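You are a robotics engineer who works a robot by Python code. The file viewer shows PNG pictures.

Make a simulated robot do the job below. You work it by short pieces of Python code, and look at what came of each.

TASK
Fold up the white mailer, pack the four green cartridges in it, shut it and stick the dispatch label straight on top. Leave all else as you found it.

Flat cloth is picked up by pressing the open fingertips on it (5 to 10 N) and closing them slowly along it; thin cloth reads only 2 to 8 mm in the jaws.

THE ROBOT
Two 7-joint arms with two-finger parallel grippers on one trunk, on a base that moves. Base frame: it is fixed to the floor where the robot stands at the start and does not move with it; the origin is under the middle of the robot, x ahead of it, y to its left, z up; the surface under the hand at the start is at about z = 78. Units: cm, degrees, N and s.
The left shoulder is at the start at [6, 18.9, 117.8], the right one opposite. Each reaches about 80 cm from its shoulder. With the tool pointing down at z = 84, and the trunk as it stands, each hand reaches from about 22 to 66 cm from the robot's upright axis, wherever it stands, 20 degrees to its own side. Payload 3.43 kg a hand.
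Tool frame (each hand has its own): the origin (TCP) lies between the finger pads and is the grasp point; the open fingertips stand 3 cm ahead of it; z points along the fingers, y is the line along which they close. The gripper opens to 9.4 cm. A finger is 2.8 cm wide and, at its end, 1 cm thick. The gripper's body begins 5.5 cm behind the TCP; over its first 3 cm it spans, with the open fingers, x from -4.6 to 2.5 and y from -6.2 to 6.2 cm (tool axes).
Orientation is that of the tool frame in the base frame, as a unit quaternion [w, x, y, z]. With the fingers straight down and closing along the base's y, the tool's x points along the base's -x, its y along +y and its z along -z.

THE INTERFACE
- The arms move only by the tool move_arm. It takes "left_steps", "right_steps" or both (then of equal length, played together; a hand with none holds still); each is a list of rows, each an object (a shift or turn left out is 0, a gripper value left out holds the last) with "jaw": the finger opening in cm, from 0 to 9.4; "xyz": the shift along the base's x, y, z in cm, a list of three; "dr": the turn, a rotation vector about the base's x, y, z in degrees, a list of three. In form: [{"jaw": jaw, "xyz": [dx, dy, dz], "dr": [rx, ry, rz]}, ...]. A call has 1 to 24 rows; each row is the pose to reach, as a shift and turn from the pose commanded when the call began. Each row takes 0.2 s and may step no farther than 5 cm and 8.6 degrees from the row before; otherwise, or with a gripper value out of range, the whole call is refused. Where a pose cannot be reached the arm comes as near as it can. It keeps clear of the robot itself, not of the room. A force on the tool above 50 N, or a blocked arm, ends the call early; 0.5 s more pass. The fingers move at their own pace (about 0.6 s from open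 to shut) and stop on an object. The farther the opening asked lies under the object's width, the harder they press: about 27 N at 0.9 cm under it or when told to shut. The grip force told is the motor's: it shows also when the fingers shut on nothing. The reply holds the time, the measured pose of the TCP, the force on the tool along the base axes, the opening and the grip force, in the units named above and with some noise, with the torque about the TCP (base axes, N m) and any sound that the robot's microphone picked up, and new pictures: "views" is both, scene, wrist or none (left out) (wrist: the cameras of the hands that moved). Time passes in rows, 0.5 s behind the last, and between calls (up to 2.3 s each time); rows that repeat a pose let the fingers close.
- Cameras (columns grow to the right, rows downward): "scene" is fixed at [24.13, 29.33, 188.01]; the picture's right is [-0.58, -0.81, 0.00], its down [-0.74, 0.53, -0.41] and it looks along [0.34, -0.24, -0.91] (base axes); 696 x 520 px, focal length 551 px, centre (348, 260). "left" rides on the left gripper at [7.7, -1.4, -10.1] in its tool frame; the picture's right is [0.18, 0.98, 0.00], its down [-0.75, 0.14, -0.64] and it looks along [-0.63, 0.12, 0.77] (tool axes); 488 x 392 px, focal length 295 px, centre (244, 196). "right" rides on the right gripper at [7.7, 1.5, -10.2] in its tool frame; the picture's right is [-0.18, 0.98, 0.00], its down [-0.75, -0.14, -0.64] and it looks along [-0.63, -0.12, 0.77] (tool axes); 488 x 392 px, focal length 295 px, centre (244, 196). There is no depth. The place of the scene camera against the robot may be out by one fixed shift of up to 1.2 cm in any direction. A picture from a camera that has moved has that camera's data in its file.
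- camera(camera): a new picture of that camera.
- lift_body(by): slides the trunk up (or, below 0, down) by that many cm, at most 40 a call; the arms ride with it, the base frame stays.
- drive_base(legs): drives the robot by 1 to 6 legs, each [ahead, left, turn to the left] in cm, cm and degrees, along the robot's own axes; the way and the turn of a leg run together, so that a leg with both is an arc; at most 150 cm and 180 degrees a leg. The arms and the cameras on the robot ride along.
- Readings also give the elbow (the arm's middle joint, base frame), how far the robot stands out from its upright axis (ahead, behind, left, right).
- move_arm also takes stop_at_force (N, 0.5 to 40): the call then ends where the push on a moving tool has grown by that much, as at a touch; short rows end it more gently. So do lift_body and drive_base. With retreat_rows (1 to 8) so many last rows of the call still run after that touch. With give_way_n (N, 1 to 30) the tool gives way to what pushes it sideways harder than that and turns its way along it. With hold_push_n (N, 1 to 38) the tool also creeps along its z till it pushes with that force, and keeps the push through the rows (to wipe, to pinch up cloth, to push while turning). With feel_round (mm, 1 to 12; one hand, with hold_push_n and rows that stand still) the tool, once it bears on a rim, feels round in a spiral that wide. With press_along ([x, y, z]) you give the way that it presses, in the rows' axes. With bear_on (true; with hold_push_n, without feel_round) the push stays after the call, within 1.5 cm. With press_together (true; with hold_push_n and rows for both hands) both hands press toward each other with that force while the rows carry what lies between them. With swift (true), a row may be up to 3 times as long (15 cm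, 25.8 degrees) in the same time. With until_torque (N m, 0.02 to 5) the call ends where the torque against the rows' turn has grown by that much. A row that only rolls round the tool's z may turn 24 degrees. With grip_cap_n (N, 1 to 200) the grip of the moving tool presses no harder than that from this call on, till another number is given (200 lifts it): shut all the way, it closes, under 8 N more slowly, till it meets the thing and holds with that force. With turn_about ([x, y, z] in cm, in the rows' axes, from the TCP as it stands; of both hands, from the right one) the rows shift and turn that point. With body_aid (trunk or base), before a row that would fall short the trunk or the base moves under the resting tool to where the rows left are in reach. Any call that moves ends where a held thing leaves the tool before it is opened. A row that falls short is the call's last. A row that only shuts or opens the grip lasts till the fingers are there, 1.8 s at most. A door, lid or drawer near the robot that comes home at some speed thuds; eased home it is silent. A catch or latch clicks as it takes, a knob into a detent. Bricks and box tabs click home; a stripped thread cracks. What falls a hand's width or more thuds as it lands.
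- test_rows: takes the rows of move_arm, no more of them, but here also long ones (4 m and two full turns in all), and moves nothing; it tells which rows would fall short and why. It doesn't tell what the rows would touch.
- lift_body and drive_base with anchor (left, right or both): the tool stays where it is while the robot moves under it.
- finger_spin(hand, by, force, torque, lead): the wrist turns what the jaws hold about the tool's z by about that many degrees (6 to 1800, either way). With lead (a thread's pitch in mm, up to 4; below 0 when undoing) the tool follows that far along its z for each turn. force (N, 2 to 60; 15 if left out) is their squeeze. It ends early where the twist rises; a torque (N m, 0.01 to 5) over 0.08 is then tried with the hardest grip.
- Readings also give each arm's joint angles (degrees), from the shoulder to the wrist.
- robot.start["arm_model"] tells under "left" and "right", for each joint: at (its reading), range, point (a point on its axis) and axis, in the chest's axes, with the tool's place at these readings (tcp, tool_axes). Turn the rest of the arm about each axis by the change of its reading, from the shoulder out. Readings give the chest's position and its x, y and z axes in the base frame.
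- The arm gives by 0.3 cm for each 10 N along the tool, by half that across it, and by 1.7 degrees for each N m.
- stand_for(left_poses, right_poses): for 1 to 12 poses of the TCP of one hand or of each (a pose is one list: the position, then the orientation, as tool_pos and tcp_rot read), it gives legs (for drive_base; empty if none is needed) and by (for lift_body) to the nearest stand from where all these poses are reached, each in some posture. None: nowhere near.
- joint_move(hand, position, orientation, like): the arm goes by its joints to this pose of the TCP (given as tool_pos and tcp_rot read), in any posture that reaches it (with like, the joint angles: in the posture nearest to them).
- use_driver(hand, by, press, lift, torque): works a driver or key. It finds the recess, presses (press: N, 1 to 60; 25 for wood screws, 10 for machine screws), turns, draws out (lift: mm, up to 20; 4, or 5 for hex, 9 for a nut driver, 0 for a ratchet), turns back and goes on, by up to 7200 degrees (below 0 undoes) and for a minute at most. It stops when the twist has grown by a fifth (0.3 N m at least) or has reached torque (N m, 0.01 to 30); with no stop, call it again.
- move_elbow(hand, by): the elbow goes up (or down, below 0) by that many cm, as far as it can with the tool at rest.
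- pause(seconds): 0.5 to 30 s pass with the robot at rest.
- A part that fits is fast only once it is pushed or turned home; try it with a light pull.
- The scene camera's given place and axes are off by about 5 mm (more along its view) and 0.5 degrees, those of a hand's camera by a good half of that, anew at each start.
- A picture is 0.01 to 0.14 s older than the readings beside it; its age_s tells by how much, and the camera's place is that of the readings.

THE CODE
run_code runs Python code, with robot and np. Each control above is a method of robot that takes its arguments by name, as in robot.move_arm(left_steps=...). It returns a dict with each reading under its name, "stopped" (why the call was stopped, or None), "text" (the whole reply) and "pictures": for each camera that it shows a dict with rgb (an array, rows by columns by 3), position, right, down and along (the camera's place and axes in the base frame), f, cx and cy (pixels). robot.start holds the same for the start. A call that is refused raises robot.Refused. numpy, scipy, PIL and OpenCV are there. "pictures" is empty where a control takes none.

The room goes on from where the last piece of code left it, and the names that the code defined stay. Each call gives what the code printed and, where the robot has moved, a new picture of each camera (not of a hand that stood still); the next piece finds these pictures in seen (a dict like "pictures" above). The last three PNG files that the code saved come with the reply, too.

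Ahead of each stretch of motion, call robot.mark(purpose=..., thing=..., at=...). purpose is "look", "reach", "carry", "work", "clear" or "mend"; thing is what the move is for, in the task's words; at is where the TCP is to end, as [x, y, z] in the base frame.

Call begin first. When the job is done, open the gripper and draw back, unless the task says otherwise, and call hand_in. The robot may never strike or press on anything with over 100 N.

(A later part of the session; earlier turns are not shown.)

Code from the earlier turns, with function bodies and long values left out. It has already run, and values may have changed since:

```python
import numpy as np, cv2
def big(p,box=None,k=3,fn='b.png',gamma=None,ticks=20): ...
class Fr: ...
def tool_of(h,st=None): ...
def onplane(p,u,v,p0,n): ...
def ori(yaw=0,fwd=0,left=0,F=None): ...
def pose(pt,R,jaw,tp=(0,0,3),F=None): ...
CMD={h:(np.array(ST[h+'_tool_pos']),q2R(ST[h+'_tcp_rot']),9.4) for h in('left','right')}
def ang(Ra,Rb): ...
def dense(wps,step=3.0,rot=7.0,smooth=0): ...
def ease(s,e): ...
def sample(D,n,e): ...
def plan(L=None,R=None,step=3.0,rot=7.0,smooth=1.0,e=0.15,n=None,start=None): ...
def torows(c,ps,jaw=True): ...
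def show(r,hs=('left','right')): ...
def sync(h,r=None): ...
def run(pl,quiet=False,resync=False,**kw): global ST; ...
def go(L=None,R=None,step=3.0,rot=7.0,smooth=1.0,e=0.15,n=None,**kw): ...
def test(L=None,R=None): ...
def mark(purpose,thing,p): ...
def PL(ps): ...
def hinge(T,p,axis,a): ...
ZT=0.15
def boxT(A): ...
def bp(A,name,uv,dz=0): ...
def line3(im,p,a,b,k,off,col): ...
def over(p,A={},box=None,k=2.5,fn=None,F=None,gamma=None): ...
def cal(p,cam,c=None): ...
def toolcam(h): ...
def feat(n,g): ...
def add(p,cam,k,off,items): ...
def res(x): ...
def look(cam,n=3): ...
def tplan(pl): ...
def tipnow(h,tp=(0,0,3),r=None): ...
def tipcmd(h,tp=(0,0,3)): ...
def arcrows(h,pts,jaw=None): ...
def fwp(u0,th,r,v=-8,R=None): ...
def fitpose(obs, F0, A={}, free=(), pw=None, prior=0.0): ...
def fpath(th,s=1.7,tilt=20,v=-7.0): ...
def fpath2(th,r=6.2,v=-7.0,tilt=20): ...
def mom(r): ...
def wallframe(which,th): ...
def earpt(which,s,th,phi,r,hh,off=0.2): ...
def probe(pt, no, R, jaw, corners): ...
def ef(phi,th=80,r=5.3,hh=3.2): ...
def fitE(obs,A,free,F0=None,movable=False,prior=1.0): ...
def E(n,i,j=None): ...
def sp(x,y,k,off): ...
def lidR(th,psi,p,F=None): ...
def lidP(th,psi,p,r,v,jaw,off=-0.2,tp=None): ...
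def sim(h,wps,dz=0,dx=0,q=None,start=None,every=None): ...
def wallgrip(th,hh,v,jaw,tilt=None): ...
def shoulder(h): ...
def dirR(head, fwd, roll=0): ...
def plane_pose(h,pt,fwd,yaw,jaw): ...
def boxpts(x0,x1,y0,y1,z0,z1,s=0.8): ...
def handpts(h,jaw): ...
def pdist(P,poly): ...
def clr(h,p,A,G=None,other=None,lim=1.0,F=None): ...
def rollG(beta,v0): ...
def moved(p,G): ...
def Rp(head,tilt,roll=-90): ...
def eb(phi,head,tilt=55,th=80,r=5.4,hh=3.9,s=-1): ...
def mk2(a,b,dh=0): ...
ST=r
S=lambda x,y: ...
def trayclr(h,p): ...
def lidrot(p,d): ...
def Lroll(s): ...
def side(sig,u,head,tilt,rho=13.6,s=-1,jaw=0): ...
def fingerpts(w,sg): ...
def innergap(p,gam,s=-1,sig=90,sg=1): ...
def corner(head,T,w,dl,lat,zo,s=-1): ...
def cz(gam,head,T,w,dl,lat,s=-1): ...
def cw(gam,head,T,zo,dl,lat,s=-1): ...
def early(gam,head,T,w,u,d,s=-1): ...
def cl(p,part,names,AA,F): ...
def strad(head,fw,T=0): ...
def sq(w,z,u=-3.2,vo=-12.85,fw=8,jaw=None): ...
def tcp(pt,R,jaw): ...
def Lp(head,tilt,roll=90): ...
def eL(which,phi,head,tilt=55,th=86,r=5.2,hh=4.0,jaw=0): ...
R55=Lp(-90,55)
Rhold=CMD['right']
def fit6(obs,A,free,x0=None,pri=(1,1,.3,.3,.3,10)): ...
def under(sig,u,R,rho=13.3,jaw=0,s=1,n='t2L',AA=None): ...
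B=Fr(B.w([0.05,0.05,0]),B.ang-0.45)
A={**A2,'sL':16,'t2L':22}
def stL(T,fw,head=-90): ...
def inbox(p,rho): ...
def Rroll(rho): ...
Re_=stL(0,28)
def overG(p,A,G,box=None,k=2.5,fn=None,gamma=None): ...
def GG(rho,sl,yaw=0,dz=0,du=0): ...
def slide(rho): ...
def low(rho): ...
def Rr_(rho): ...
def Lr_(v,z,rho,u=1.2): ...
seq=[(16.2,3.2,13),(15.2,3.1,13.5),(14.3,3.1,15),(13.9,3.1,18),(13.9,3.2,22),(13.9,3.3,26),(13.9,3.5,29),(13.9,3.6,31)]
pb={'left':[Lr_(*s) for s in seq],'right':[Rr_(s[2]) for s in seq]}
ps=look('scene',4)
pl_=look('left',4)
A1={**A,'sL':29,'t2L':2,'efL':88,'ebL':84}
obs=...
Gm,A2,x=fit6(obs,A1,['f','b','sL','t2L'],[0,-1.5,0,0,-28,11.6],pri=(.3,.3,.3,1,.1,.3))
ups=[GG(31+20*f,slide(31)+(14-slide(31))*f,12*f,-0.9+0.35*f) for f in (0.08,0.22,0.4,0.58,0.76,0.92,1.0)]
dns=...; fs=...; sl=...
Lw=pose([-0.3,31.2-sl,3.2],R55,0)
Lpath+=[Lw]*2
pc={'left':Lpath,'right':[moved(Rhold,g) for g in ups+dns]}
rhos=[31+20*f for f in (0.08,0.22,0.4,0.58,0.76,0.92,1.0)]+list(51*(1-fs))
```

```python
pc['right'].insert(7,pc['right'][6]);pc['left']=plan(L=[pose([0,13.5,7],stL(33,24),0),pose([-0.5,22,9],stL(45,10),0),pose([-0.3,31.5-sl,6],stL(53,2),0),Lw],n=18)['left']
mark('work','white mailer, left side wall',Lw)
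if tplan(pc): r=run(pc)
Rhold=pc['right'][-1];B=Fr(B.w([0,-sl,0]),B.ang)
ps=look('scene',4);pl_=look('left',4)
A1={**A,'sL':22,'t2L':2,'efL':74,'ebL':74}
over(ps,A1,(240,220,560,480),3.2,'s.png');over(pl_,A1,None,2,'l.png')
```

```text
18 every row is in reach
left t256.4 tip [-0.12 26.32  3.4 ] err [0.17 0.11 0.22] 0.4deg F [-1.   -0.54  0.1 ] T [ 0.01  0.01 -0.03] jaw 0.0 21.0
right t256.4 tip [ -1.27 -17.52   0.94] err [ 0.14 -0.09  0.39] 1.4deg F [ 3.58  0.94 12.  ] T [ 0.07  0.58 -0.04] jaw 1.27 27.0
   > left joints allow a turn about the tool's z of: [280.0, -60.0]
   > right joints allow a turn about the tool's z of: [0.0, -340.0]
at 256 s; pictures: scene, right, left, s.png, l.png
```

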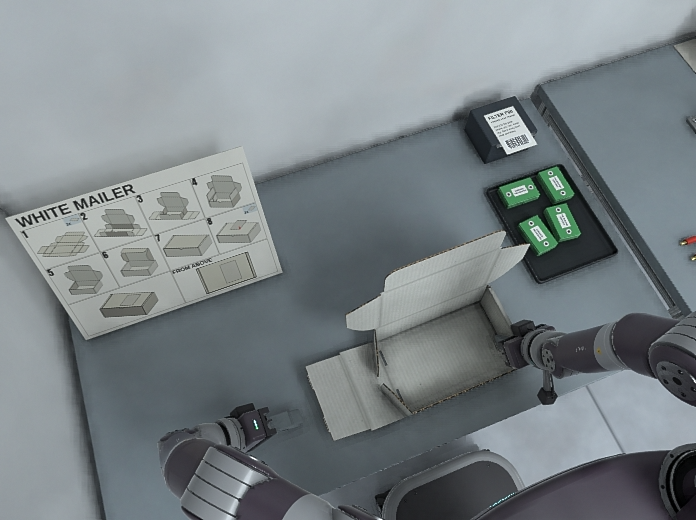

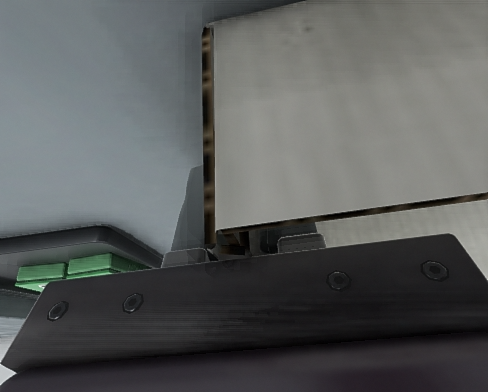

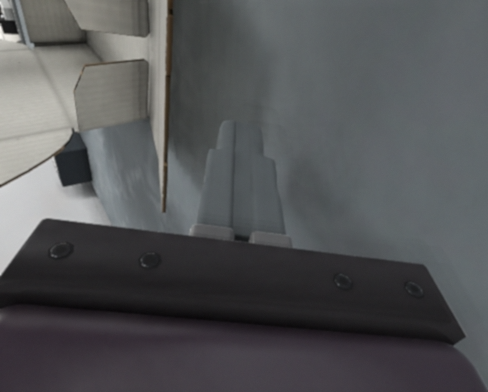

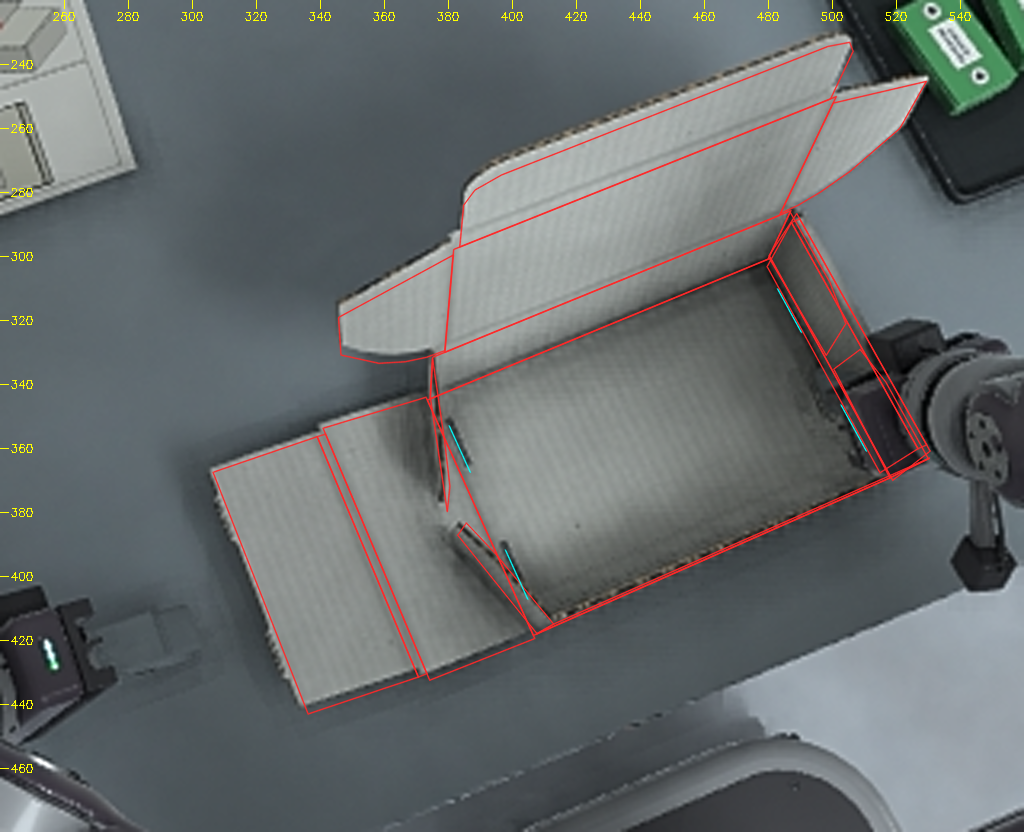

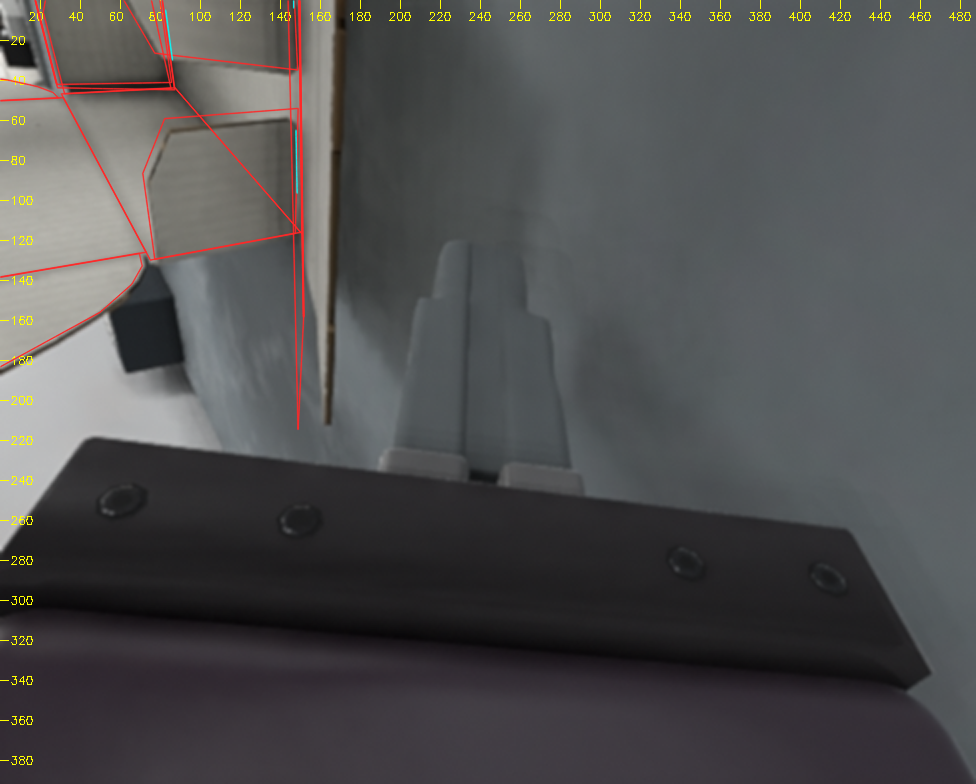

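```python
pr=look('right',4);big(pr,(180,200,300,280),8,'r2.png',gamma='auto',ticks=10)
obs=[(pl_,'t2L',[(-7.4,28.05),(7.4,28.05)],(168.5,90)),(pl_,'t2L',(7.4,28.05),(164,212)),(pl_,'t2L',(-2.56,28.05),(169,75)),(pl_,'ebL',(15.25,12.2),(76,131)),(pl_,'ebL',(13.75,19.65),(85,66)),(pl_,'ebL',(8.2,12.2),(149,117)),(pl_,'efL',(-13.75,19.65),(78,28)),
(ps,'t2L',(7.4,28.05),(306,366)),(ps,'t2L',(-7.4,28.05),(334,440.5)),(ps,'sL',(8.1,20.05),(339.5,352.5)),(ps,'sL',(-8.1,20.05),(373,431)),(ps,'b',(15.45,12.2),(375,330)),(ps,'f',(-15.45,12.2),(413,413.5)),(ps,'b',(15.45,-12.2),(488,286.5)),
(ps,'ebL',(13.75,19.65),(378,377)),(ps,'efL',(-13.75,19.65),(383.5,384)),(ps,'f',[(-15.45,-12.2),(-15.45,12.2)],(510,371))]
F1,A2=fitE(obs,A1,['f','b','efL','ebL','sL','t2L'],movable=True,prior=.3)
```

```text
shift [ 0.16 -0.18 -0.21] {'f': 85.7, 'b': 86.8, 'efL': 69.5, 'ebL': 68.8, 'sL': 12.4, 't2L': 13.2} res [-0.4  0.7  1.5 -0.5  0.8  0.7 -1.8  0.9 -0.6 -2.3  0.2  0.3 -0.1 -0.2
  1.8  0.8  2.1  0.1  2.  -0.8  1.5  0.9  0.7  0.4  0.  -0.1 -1.2 -0.5
 -5.8  0.3  0.   0.3]
at 256 s; pictures: r2.png
```

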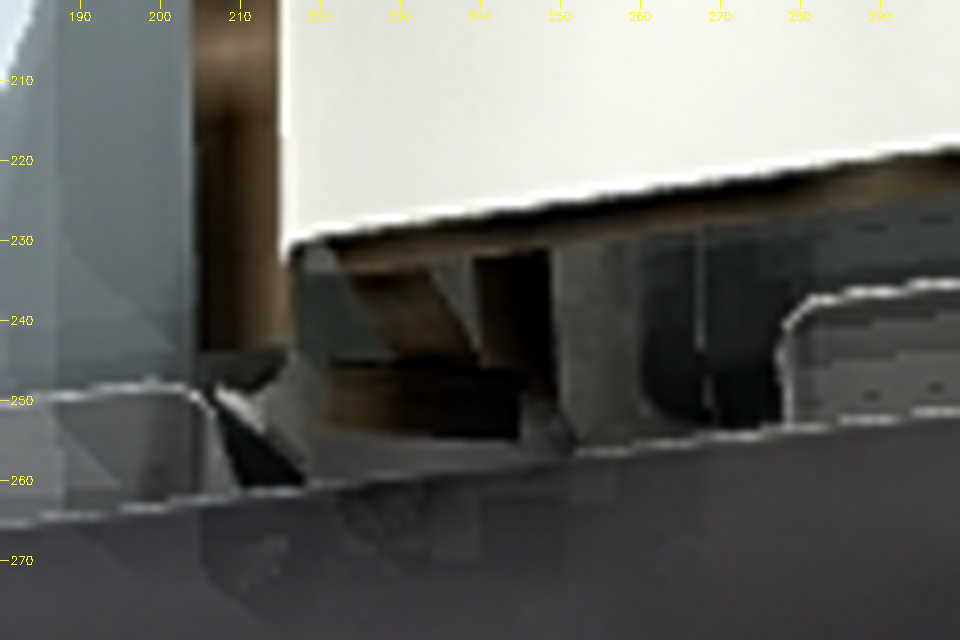

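```python
B=F1;A={**A2,'sL':16,'t2L':6}
E0=[pose([-0.3,28.5,1.9],R55,0),pose([-0.3,26.0,1.9],R55,0)]
S1=[under(sg,-0.3,Lp(-90,tl),rho=rh_) for sg,tl,rh_ in((22,57,13.3),(32,56,13.2),(44,55,13.0),(48,55,12.9))]
print([clr('left',p,A) for p in E0])
pl=plan(L=E0+S1,step=1.3,smooth=0.7)
mark('work','white mailer, left side wall',S1[-1])
if tplan(pl): r=run(pl)
show(r,['right'])
ps=look('scene',4);pl_=look('left',4)
big(ps,(260,220,560,480),3.4,'s.png');big(pl_,None,2,'l.png')
```

```text
[{'f+/table': 0.9}, {'f+/table': 0.9, 'f-/t2L': 0.2}]
13 every row is in reach
left t259.4 tip [-0.09 22.    8.94] err [ 0.21 -0.02  0.11] 0.6deg F [ 0.79  1.42 -2.1 ] T [ 0.13 -0.05 -0.01] jaw 0.0 20.9
   > left joints allow a turn about the tool's z of: [280.0, -60.0]
right t259.4 tip [ -1.43 -12.31   0.94] err [ 0.1  -0.11  0.39] 1.6deg F [ 0.17 -4.17 12.2 ] T [0.65 0.46 0.08] jaw 1.35 27.5
   > left joints allow a turn about the tool's z of: [280.0, -60.0]
at 259 s; pictures: scene, left, s.png, l.png
```

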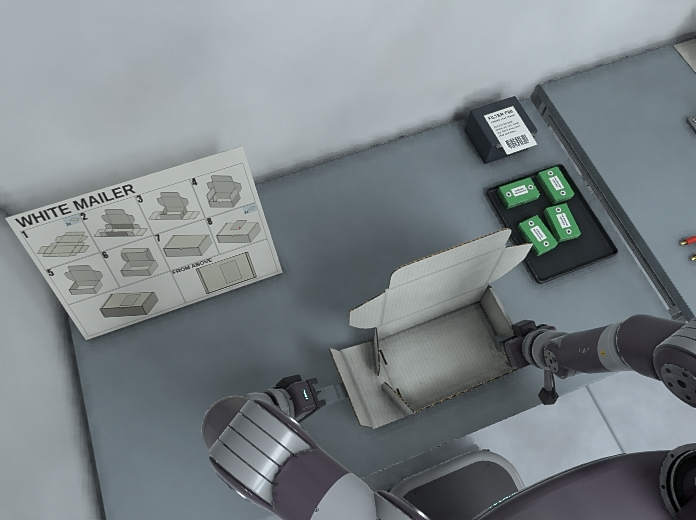

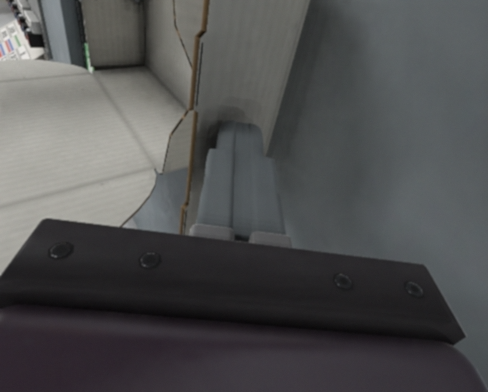

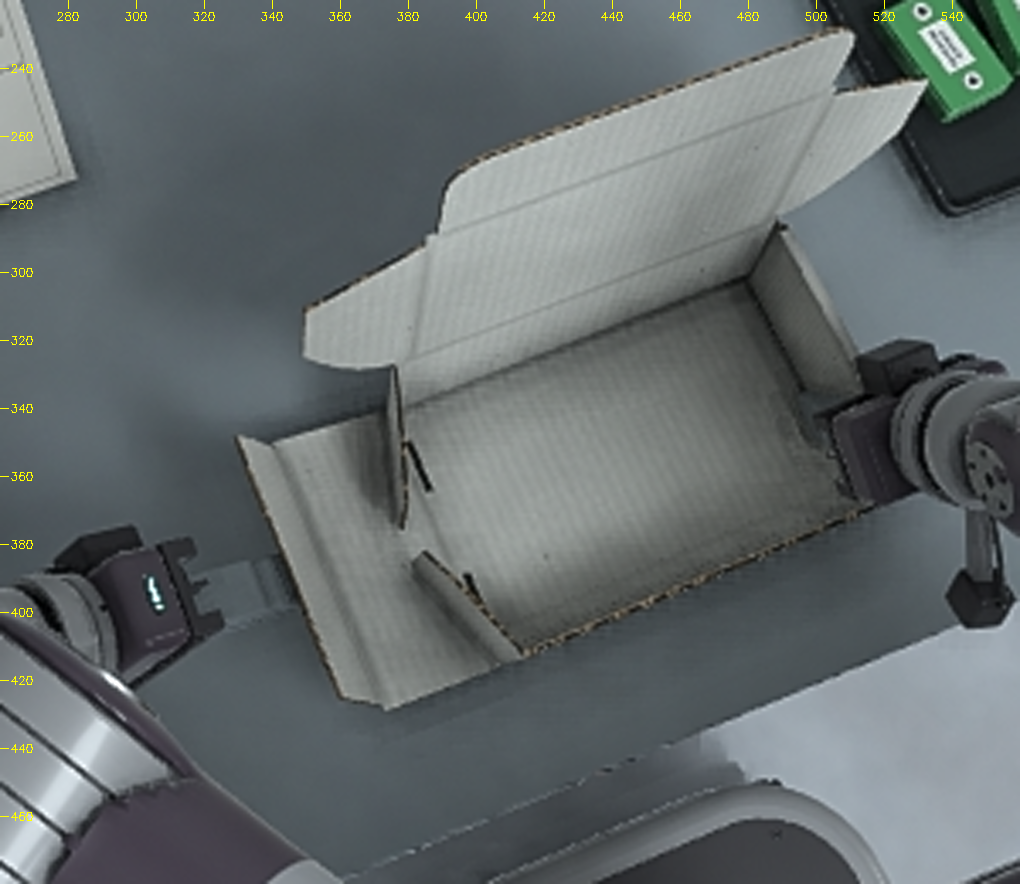

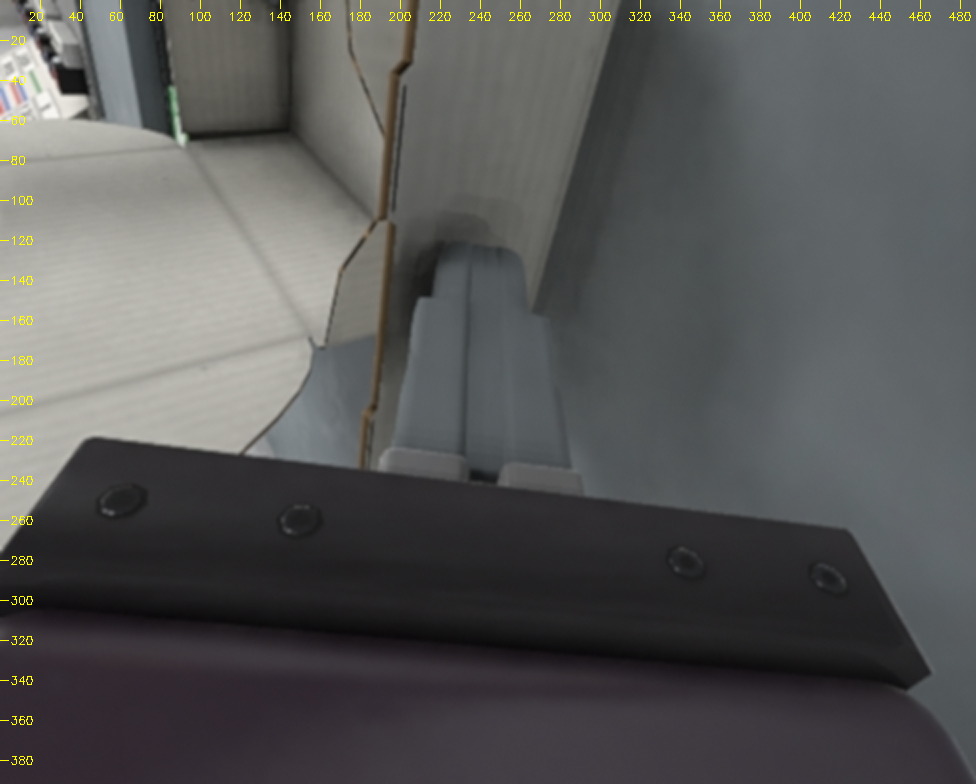

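```python
obs=[(pl_,'t2L',[(-7.4,28.05),(7.4,28.05)],(191,160)),(pl_,'t2L',[(-7.4,28.05),(7.4,28.05)],(205,15)),(pl_,'t2L',(-2.56,28.05),(195,111)),(pl_,'t2L',(2.56,28.05),(186,204)),(pl_,'t1L',[(-7.7,20.35),(7.7,20.35)],(308,10)),(pl_,'t1L',[(-7.7,20.35),(7.7,20.35)],(267,150)),
(ps,'t2L',(7.4,28.05),(329.5,348.5)),(ps,'t2L',(-7.4,28.05),(360.5,425)),(ps,'sL',(8.1,20.05),(341.5,350.5)),(ps,'sL',(-8.1,20.05),(374,429)),(ps,'b',(15.45,12.2),(376,327.5)),(ps,'f',(-15.45,12.2),(414,412.5)),(ps,'b',(15.45,-12.2),(489.5,286)),
(ps,'ebL',(13.75,19.65),(378,375)),(ps,'efL',(-13.75,19.65),(385,382)),(pl_,'ebL',(15.25,12.2),(162,173)),(pl_,'ebL',(13.75,19.65),(190,110)),(pl_,'efL',(-13.75,19.65),(192,68)),(ps,'base',[(7.9,-12.2),(7.9,12.2)],(382,340)),(ps,'base',[(7.9,-12.2),(7.9,12.2)],(478,302))]
Gm,A2,x=fit6(obs,{**A,'sL':20,'t1L':25,'t2L':25},['f','b','efL','ebL','sL','t1L','t2L'],[0,0,0,0,2.5,0],pri=(1,1,.3,1,.1,10))
for n,uv in(('ebL',[(8.25,19.65),(13.75,19.65)]),('efL',[(-8.25,19.65),(-13.75,19.65)]),('t2L',[(0,20.65),(0,28.05)])): print(n,bp(A2,n,uv)@Gm[:3,:3].T+Gm[:3,3])
```

```text
du dv yaw pitch roll dz [-0.11  0.34 -0.65 -0.15  1.97  0.01] {'f': 84.5, 'b': 85.9, 'efL': 71.1, 'ebL': 70.1, 'sL': 21.7, 't1L': 6.1, 't2L': 45.1} res [-0.4 -0.2  0.3  0.7  0.4 -1.7 -0.8 -0.3 -0.4  0.1 -0.4  1.7 -1.   0.1
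 -1.2  1.3  0.   1.2 -0.6  1.5 -1.1 -0.1  0.  -5.6 -0.4  0.8 -0.4 -1.2
  0.9 -0.4 -0.7  1.2 -0.7  0.2]
ebL [[ 0.99 15.01  1.94]
 [ 1.37 14.82  7.42]]
efL [[-0.86 14.9   2.1 ]
 [-1.4  14.72  7.57]]
t2L [[ 0.11 20.25  4.38]
 [ 0.11 22.18 11.52]]
at 259 s; pictures: none, as the robot has not moved
```

```python
B=Fr(B.w([-0.08,0.28,0]),B.ang-0.55);A={**A2,'f':85,'b':86,'efL':70.5,'ebL':70.5}
def AL(sig,t,ear=None,fr=0.2):
    e=ear or 70.5;return {**A,'sL':sig,'t1L':t*fr,'t2L':t*(1-fr),'efL':e,'ebL':e}
# left hand, roll +90: f+ is the outer (left) finger, f- the inner one
print(B.dl(stL(0,20)[:,1]))
def onwall(AA,R,w,fing,d,u=0.6,gap=0.0,n='t2L',s=1,h='left'):
    T=boxT(AA)[n];Ti=np.linalg.inv(T);sg=1 if fing=='f+' else -1
    c=T[:3,:3]@[u,s*(20.65+d),ZT]+T[:3,3];p=pose(c,R,w,(0,sg*(w/2+.3),3))
    P=B.l(fingerpts(w,sg)@R.T+p[0]);H=B.l(handpts(h,w)[fing]@R.T+p[0]);H=H[(H-B.l(p[0]))@B.dl(R[:,2])<2.3]
    Q=np.vstack([P,H])@Ti[:3,:3].T+Ti[:3,3];m=(np.abs(Q[:,1])<28.1)&(np.abs(Q[:,1])>20.6)
    dd=Q[m,2].max()-(ZT-0.1)+gap;return (p[0]-B.d(T[:3,2])*dd,R,w)
def tips(p): return B.l(p[0]+p[1]@[0,p[2]/2,3]).round(1),B.l(p[0]+p[1]@[0,-p[2]/2,3]).round(1)
def two(vo,vi,z,R,u=0.55): return pose([u,(vo+vi)/2,z],R,vo-vi)
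V=[(pose([-0.1,24.0,9.0],stL(54,1),2.6),AL(21,40)),
(pose([0,24.7,6.3],stL(46,5),7.5,(0,3.75,3)),AL(17,26)),
(pose([0.3,23.6,6.0],stL(24,13),9.0,(0,4.5,3)),AL(19,30)),
(two(23.4,16.6,7.0,stL(6,19)),AL(21,42)),
(two(23.0,16.5,4.2,stL(0,20)),AL(21,45)),
(two(21.9,15.4,4.3,stL(0,20)),AL(24,50,75)),
(two(20.3,14.4,5.1,stL(0,20)),AL(30,52,82))]
for p,AA in V: print(tips(p),round(p[2],1),clr('left',p,AA,other=CMD['right'],lim=.8))
q=sim('left',[p for p,_ in V])
pl=plan(L=[p for p,_ in V[:5]],step=1.5,rot=5,smooth=.7);tplan(pl)
for p in pl['left']: print(tips(p),round(p[2],1))
```

```text
[-0.  1. -0.]
(array([-0.1, 24.8,  7.9]), array([-0.1, 23.2, 10.1])) 2.6 {'f-/t2L': 0.6}
(array([ 0. , 24.7,  6.3]), array([-0.5, 19.5, 11.7])) 7.5 {'f+/t2L': 0.2}
(array([ 0.3, 23.6,  6. ]), array([-0.5, 15.4,  9.6])) 9.0 {'f+/t2L': 0.0}
(array([ 0.7, 23.4,  6.7]), array([ 0.4, 16.6,  7.3])) 6.8 {'f+/t2L': 0.0}
(array([ 0.6, 23. ,  4.2]), array([ 0.6, 16.5,  4.2])) 6.5 {'f+/t2L': 0.0, 'f-/efL': 0.3}
(array([ 0.6, 21.9,  4.3]), array([ 0.6, 15.4,  4.3])) 6.5 {'f+/t2L': 0.0, 'f-/efL': 0.2, 'f-/ebL': 0.3, 'body/t2L': 0.7}
(array([ 0.5, 20.3,  5.1]), array([ 0.5, 14.4,  5.1])) 5.9 {'f+/t2L': 0.0, 'f-/efL': 0.2, 'f-/ebL': 0.2, 'body/t2L': 0.5}
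[  35.   59.   15.   87. -132.  -66.  106.] err 0.0 J6 [-0. 43. 23.] elb [-10.  36.  47.]
[  31.   50.   19.   96. -126.  -54.  100.] err 0.0 J6 [-2. 39. 25.] elb [-10.  34.  51.]
[ 18.  31.  35. 106. -97. -27.  79.] err 0.0 J6 [-5. 29. 29.] elb [-12.  27.  55.]
[  7.   4.  72.  88. -70.  -8.  64.] err 0.0 J6 [-7. 22. 29.] elb [-18.  21.  54.]
[  1.  -4.  93.  71. -67.  -0.  67.] err 0.0 J6 [-7. 20. 26.] elb [-20.  20.  51.]
[ -1.  -4.  94.  70. -66.   1.  68.] err 0.0 J6 [-7. 19. 26.] elb [-20.  19.  51.]
[ -4.  -5.  92.  73. -65.   2.  69.] err 0.0 J6 [-7. 17. 27.] elb [-20.  18.  51.]
17 every row is in reach
(array([-0.4, 22.1,  8.7]), array([-0.4, 21.9,  9. ])) 0.3
(array([-0.3, 23.2,  8.4]), array([-0.3, 22.5,  9.4])) 1.3
(array([-0.1, 24.4,  7.8]), array([-0.2, 22.7, 10.2])) 2.9
(array([-0.1, 24.7,  6.9]), array([-0.3, 21.1, 11.1])) 5.5
(array([ 0. , 24.7,  6.2]), array([-0.5, 19.3, 11.6])) 7.6
(array([ 0.1, 24.4,  6.1]), array([-0.5, 18.4, 11.2])) 7.9
(array([ 0.2, 24.2,  6. ]), array([-0.5, 17.6, 10.8])) 8.2
(array([ 0.2, 24. ,  6. ]), array([-0.5, 16.7, 10.3])) 8.5
(array([ 0.3, 23.8,  6. ]), array([-0.5, 15.9,  9.9])) 8.8
(array([ 0.3, 23.6,  6.1]), array([-0.4, 15.5,  9.4])) 8.8
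(array([ 0.4, 23.6,  6.2]), array([-0.2, 15.7,  8.7])) 8.3
(array([ 0.5, 23.5,  6.4]), array([ 0. , 16. ,  8.2])) 7.7
(array([ 0.6, 23.5,  6.6]), array([ 0.3, 16.4,  7.7])) 7.2
(array([ 0.6, 23.3,  6.2]), array([ 0.4, 16.6,  6.8])) 6.8
(array([ 0.6, 23.2,  5.2]), array([ 0.5, 16.5,  5.4])) 6.6
(array([ 0.6, 23. ,  4.4]), array([ 0.5, 16.5,  4.5])) 6.5
(array([ 0.6, 23. ,  4.2]), array([ 0.6, 16.5,  4.2])) 6.5
at 259 s; pictures: scene
```

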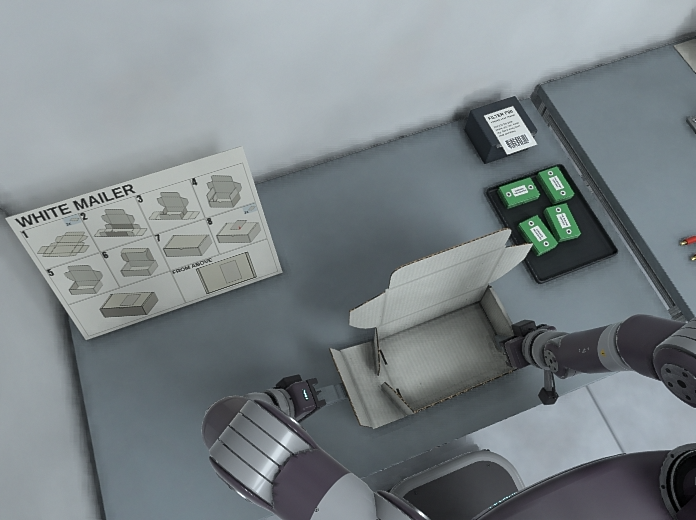

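```python
Rs_=stL(3,22)
V[3]=(two(23.4,16.6,7.0,stL(8,20)),V[3][1]);V[4]=(two(23.0,16.55,4.4,Rs_),V[4][1])
pl=plan(L=[p for p,_ in V[:5]],step=1.5,rot=5,smooth=.7)
mark('mend','white mailer, left ears',V[4][0])
if tplan(pl): r=run(pl)
print(ST['left_joint angles'])
ps=look('scene',4);pl_=look('left',4)
over(ps,V[4][1],(260,220,560,480),3.4,'s.png');over(pl_,V[4][1],None,2,'l.png')
```

```text
16 every row is in reach
left t263.2 tip [ 0.6  19.92  4.56] err [0.05 0.11 0.16] 0.8deg F [1.49 3.56 2.8 ] T [ 0.09  0.01 -0.01] jaw 6.54 0.9
   > left joints allow a turn about the tool's z of: [240.0, -160.0]
[3.5, -3.7, 90.8, 75.0, -40.4, -5.3, 37.1]
at 263 s; pictures: scene, left, s.png, l.png
```

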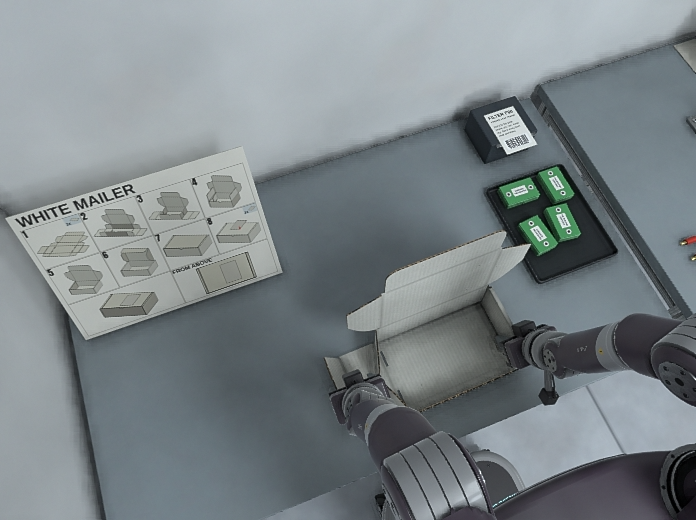

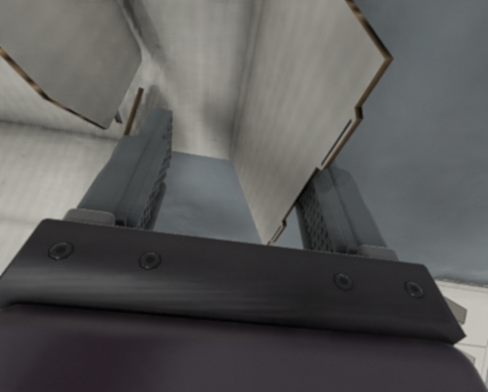

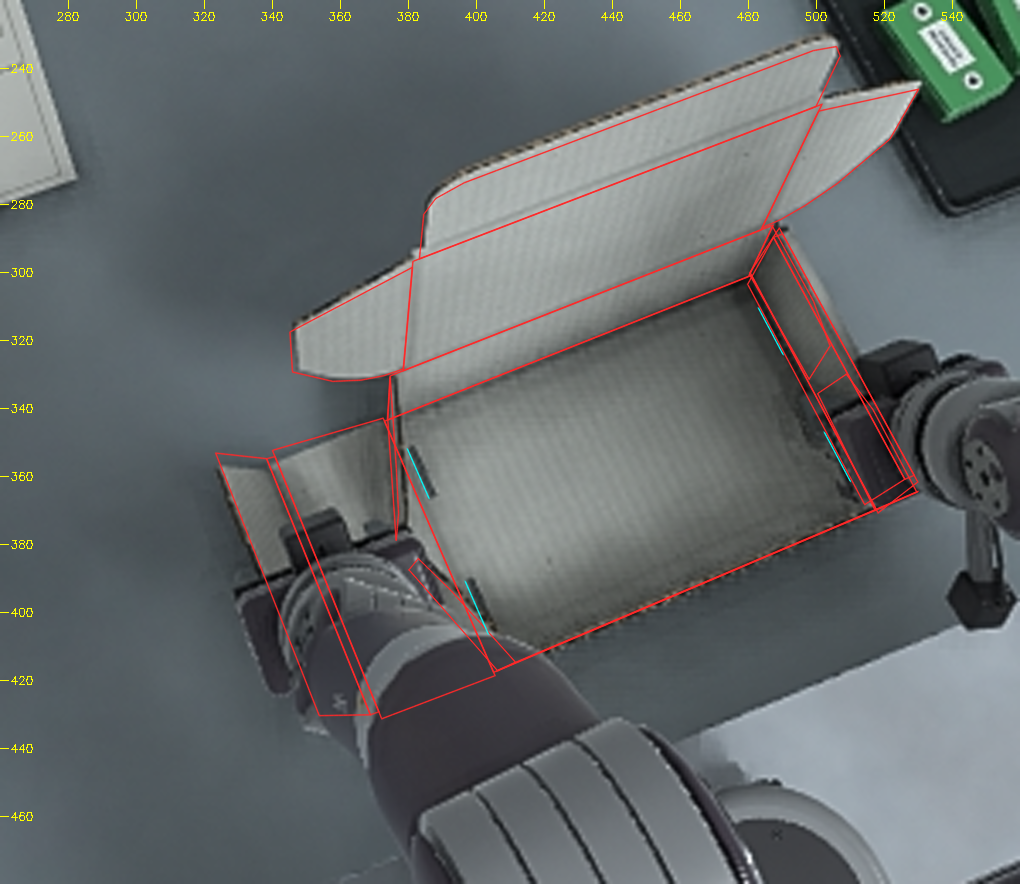

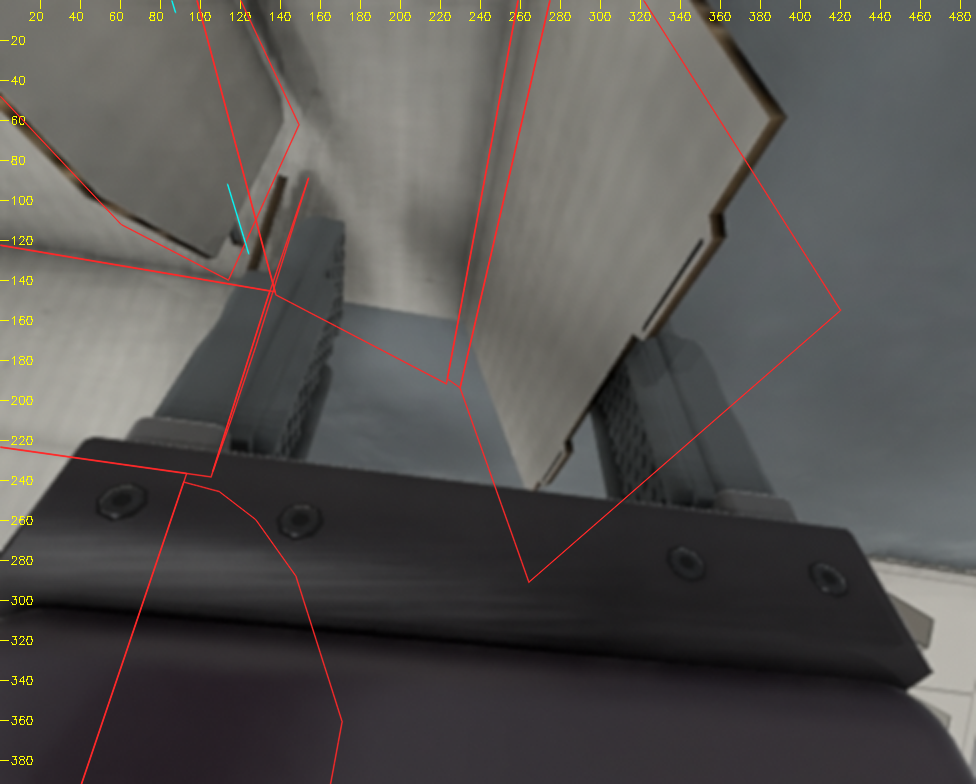

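```python
obs=[(pl_,'t2L',(-7.4,28.05),(391,58)),(pl_,'t2L',(-5.78,28.05),(358,107)),(pl_,'t2L',(-2.56,28.05),(318,168)),(pl_,'t2L',(2.56,28.05),(283,222)),(pl_,'sL',(8.1,20.05),(229,159)),(pl_,'sL',[(8.1,12.4),(8.1,20.05)],(173,150)),(pl_,'t1L',[(-7.7,20.35),(7.7,20.35)],(260,20)),
(pl_,'efL',(-13.75,19.65),(106,128)),(pl_,'efL',(-14.95,17.2),(45,97)),(pl_,'ebL',[(8.25,19.65),(13.75,19.65)],(140,90)),(pl_,'ebL',[(8.25,19.65),(13.75,19.65)],(127,133)),(pl_,'base',[(7.9,-12.2),(7.9,12.2)],(10,122)),(pl_,'base',[(7.9,-12.2),(7.9,12.2)],(110,137)),
(ps,'t2L',(7.4,28.05),(325,357)),(ps,'b',(15.45,12.2),(376.5,330)),(ps,'b',(15.45,-12.2),(489,286.5)),(ps,'f',[(-15.45,-12.2),(-15.45,12.2)],(510,370.5)),(ps,'f',[(-15.45,-12.2),(-15.45,12.2)],(425,409.5))]
F1,A2=fitE(obs,{**A,'sL':2,'t1L':12,'t2L':55},['f','b','efL','ebL','sL','t1L','t2L'],movable=True,prior=.3)
over(pl_,A2,None,2,'l.png',F=F1)
t,Rt=tool_of('left',ST);print(F1.l(t+Rt@[0,3.27,3]),F1.l(t+Rt@[0,-3.27,3]),F1.l(t+Rt@[0,3.02,0]));print(bp(A2,'t2L',[(0,20.65),(0,28.05)]),bp(A2,'efL',[(-13.75,19.65)]),bp(A2,'ebL',[(13.75,19.65)]))
```

```text
shift [-0.27 -0.5   0.22] {'f': 84.3, 'b': 84.6, 'efL': 67.2, 'ebL': 71.0, 'sL': 0.2, 't1L': 40.2, 't2L': 28.5} res [ 1.8 -2.8  0.5 -0.2 -1.6  1.8 -2.   0.9 -0.7  1.2 -0.8 -1.4  1.2  3.5
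 -0.5  2.3  0.4 -0.4  0.1 -1.4  1.3  0.5  0.7  0.2  0.4 -1.   3.6  1.6]
[ 1.03 23.69  4.45] [ 0.86 17.16  4.67] [-0.1  23.56  7.24]
[[ 0.   20.51  0.56]
 [ 0.   23.18  7.46]] [-1.64 15.08  6.65] [ 1.43 14.62  6.63]
at 263 s; pictures: l.png
```

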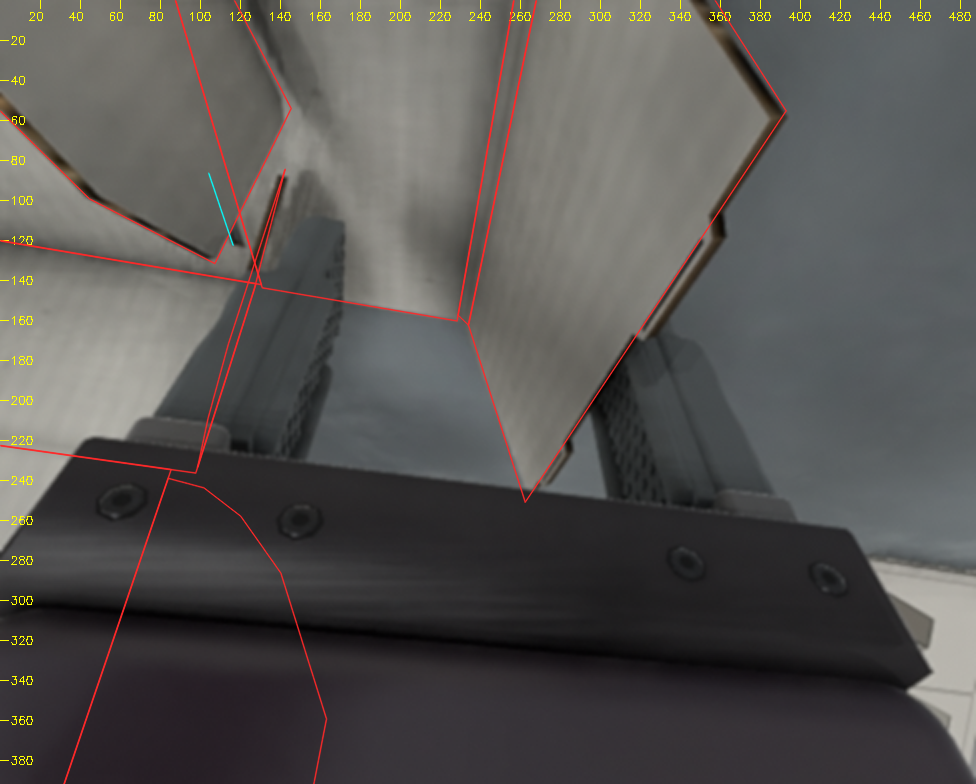

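```python
B=F1;A={**A2,'f':84.5,'b':85}
U=[two(21.6,17.0,5.2,Rs_,.7),two(19.5,16.4,5.1,Rs_,.55),two(19.7,15.7,3.7,Rs_,.5),two(20.0,14.5,2.6,Rs_,.5),two(19.9,14.1,2.9,Rs_,.5),two(19.6,14.1,4.1,Rs_,.4),two(18.9,13.9,5.6,Rs_,.3)]
AAs=[AL(0,80,fr=.4),AL(0,98,fr=.4),AL(0,98,75,fr=.4),AL(0,95,82,fr=.4),AL(2,93,85,fr=.4),AL(16,78,85,fr=.4),AL(31,63,85,fr=.4)]
for p,AA in zip(U,AAs): print(tips(p),round(p[2],1),clr('left',p,AA,lim=.8))
pl=plan(L=U,step=0.9,rot=5,smooth=.5);print([round(p[2],1) for p in pl['left']])
mark('work','white mailer, left ears and side wall',U[-1])
if tplan(pl): r=run(pl)
ps=look('scene',4);pl_=look('left',4)
over(ps,AAs[-1],(260,220,560,480),3.4,'s.png');over(pl_,AAs[-1],None,2,'l.png')
```

```text
(array([ 0.8, 21.6,  5.1]), array([ 0.6, 17. ,  5.3])) 4.6 {'f+/t2L': 0.0}
(array([ 0.6, 19.5,  5. ]), array([ 0.5, 16.4,  5.2])) 3.1 {'f+/t2L': 0.0, 'f-/efL': 0.8, 'f-/ebL': 0.7}
(array([ 0.5, 19.7,  3.6]), array([ 0.5, 15.7,  3.8])) 4.0 {'f+/t2L': 0.0, 'f-/efL': 0.2, 'f-/ebL': 0.6}
(array([ 0.6, 20. ,  2.5]), array([ 0.4, 14.5,  2.7])) 5.5 {'f+/t2L': 0.0, 'f-/efL': 0.0, 'f-/ebL': 0.3}
(array([ 0.6, 19.9,  2.8]), array([ 0.4, 14.1,  3. ])) 5.8 {'f+/t2L': 0.0, 'f-/efL': 0.0, 'f-/ebL': 0.3}
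(array([ 0.5, 19.6,  4. ]), array([ 0.3, 14.1,  4.2])) 5.5 {'f+/t1L': 0.7, 'f+/t2L': 0.0, 'f-/efL': 0.0, 'f-/ebL': 0.3}
(array([ 0.4, 18.9,  5.5]), array([ 0.2, 13.9,  5.7])) 5.0 {'f+/t1L': 0.4, 'f+/t2L': 0.0, 'f-/efL': 0.1, 'f-/ebL': 0.1, 'body/t2L': 0.6}
[6.1, 5.1, 4.1, 3.2, 3.6, 4.2, 5.2, 5.7, 5.5, 5.3, 5.1, 5.0]
12 every row is in reach
STOPPED: stopped in row 12 (left hand): the held thing left the tool; the commanded pose is now the measured one
left t266.2 tip [ 0.54 16.69  5.67] err [0.25 0.26 0.07] 0.8deg F [-0.08  2.04 -0.3 ] T [ 0.01 -0.03  0.  ] jaw 5.33 2.5
   > left joints allow a turn about the tool's z of: [210.0, -190.0]
   > stopped in row 12 (left hand): the held thing left the tool; the commanded pose is now the measured one
at 267 s; pictures: scene, left, s.png, l.png
```

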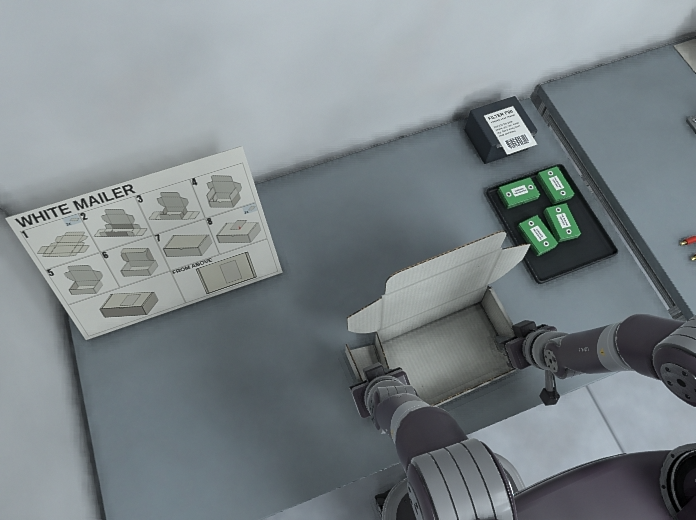

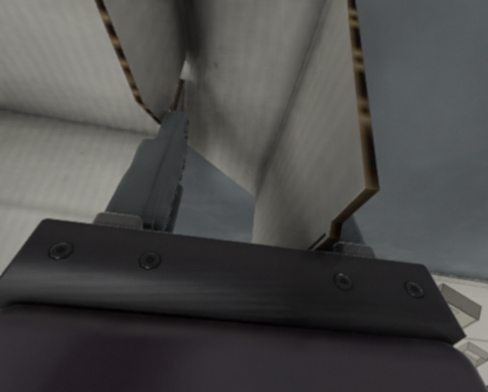

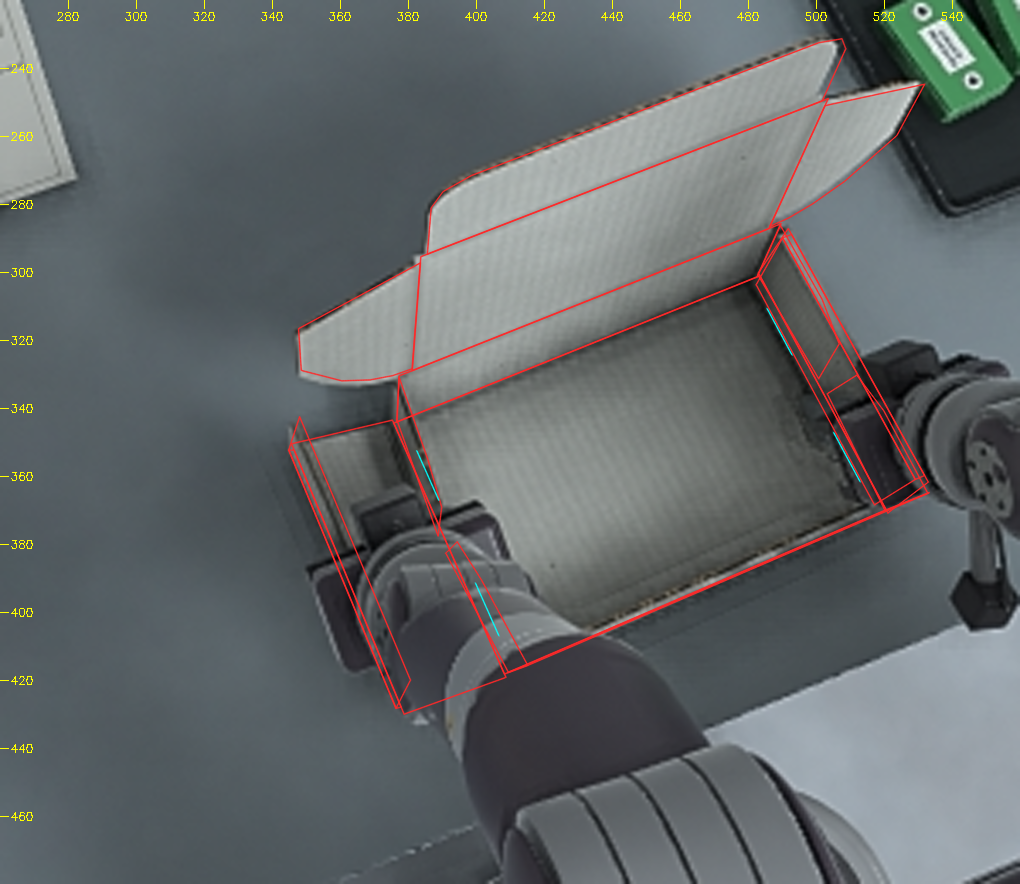

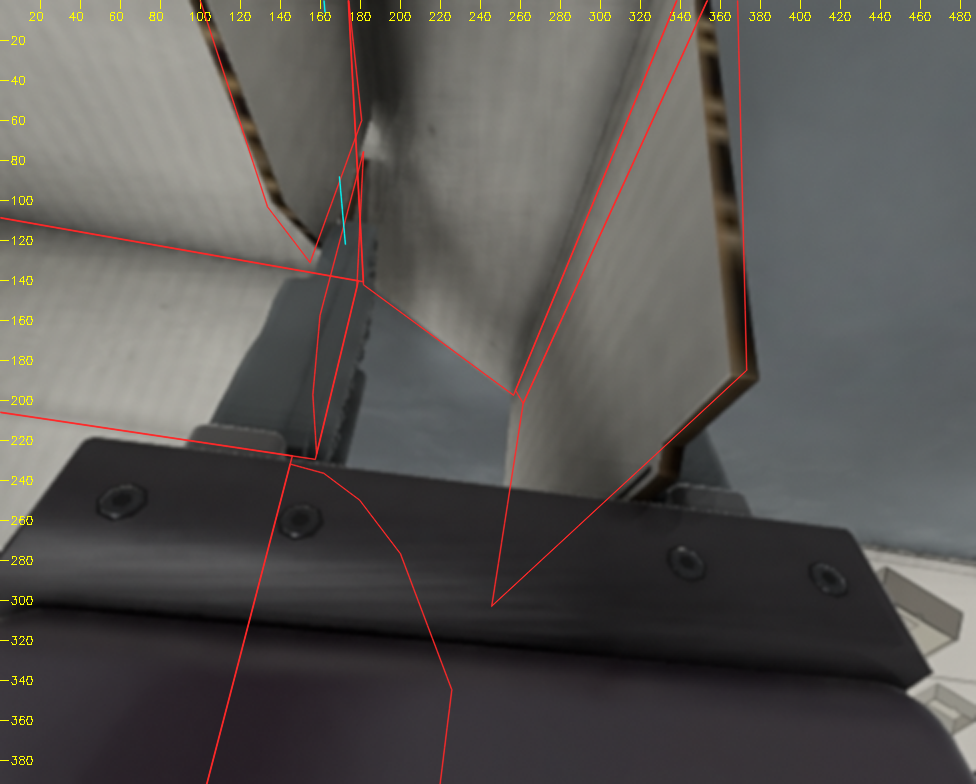

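```python
CMD['left']=(CMD['left'][0],CMD['left'][1],5.0)
spec=[(43,53,4,6.2,1.8),(58,52,8,9.0,2.2),(74,54,16,9.4,2.6),(88,58,27,9.4,2.8),(92,68,36,9.4,2.8)]
U2=[]
for sg,t_,T,w,d in spec:
    AA=AL(sg,t_,89,fr=.4);p=onwall(AA,stL(T,22),w,'f+',d,u=0.3,gap=-0.15);U2.append(p)
    print(tips(p),clr('left',p,AA,other=CMD['right'],lim=.8))
pl=plan(L=U2,step=1.4,rot=5,smooth=.7)
for p in pl['left'][:4]: print(tips(p))
mark('work','white mailer, left side wall',U2[-1])
if tplan(pl): r=run(pl)
show(r,['right'])
ps=look('scene',4);pl_=look('left',4)
over(ps,AA,(260,220,560,480),3.4,'s.png');over(pl_,AA,None,2,'l.png')
```

```text
(array([ 0.3, 18.1,  7.7]), array([ 0.1, 11.9,  8.1])) {'f+/t2L': 0.0}
(array([ 0.3, 15.9,  9.5]), array([-0.2,  7. , 10.6])) {'f+/t2L': 0.0}
(array([ 0.3, 12.9, 10.5]), array([-0.7,  3.9, 12.9])) {'f+/t2L': 0.0}
(array([ 0.2, 10.1, 10.4]), array([-1.3,  1.7, 14.4])) {'f+/t2L': 0.0}
(array([0.2, 9.1, 9.9]), array([-1.8,  1.5, 15. ])) {'f+/t2L': 0.0}
(array([ 0.6, 19. ,  5.9]), array([ 0.4, 13.9,  6.1]))
(array([ 0.4, 18.6,  6.7]), array([ 0.3, 13. ,  7. ]))
(array([ 0.3, 18. ,  7.7]), array([ 0.1, 11.8,  8.1]))
(array([ 0.3, 17.3,  8.4]), array([ 0. , 10.1,  9. ]))
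13 every row is in reach
left t269.6 tip [-0.86  5.29 12.56] err [-0.07 -0.06  0.08] 0.3deg F [1.47 2.   2.3 ] T [ 0.14 -0.11  0.03] jaw 9.38 0.3
   > left joints allow a turn about the tool's z of: [260.0, -120.0]
right t269.6 tip [ -1.26 -12.32   1.02] err [-0.16 -0.31  0.47] 1.3deg F [-0.35 -2.35  1.4 ] T [ 0.02 -0.29 -0.03] jaw 1.29 27.0
   > left joints allow a turn about the tool's z of: [260.0, -120.0]
at 270 s; pictures: scene, left, s.png, l.png
```

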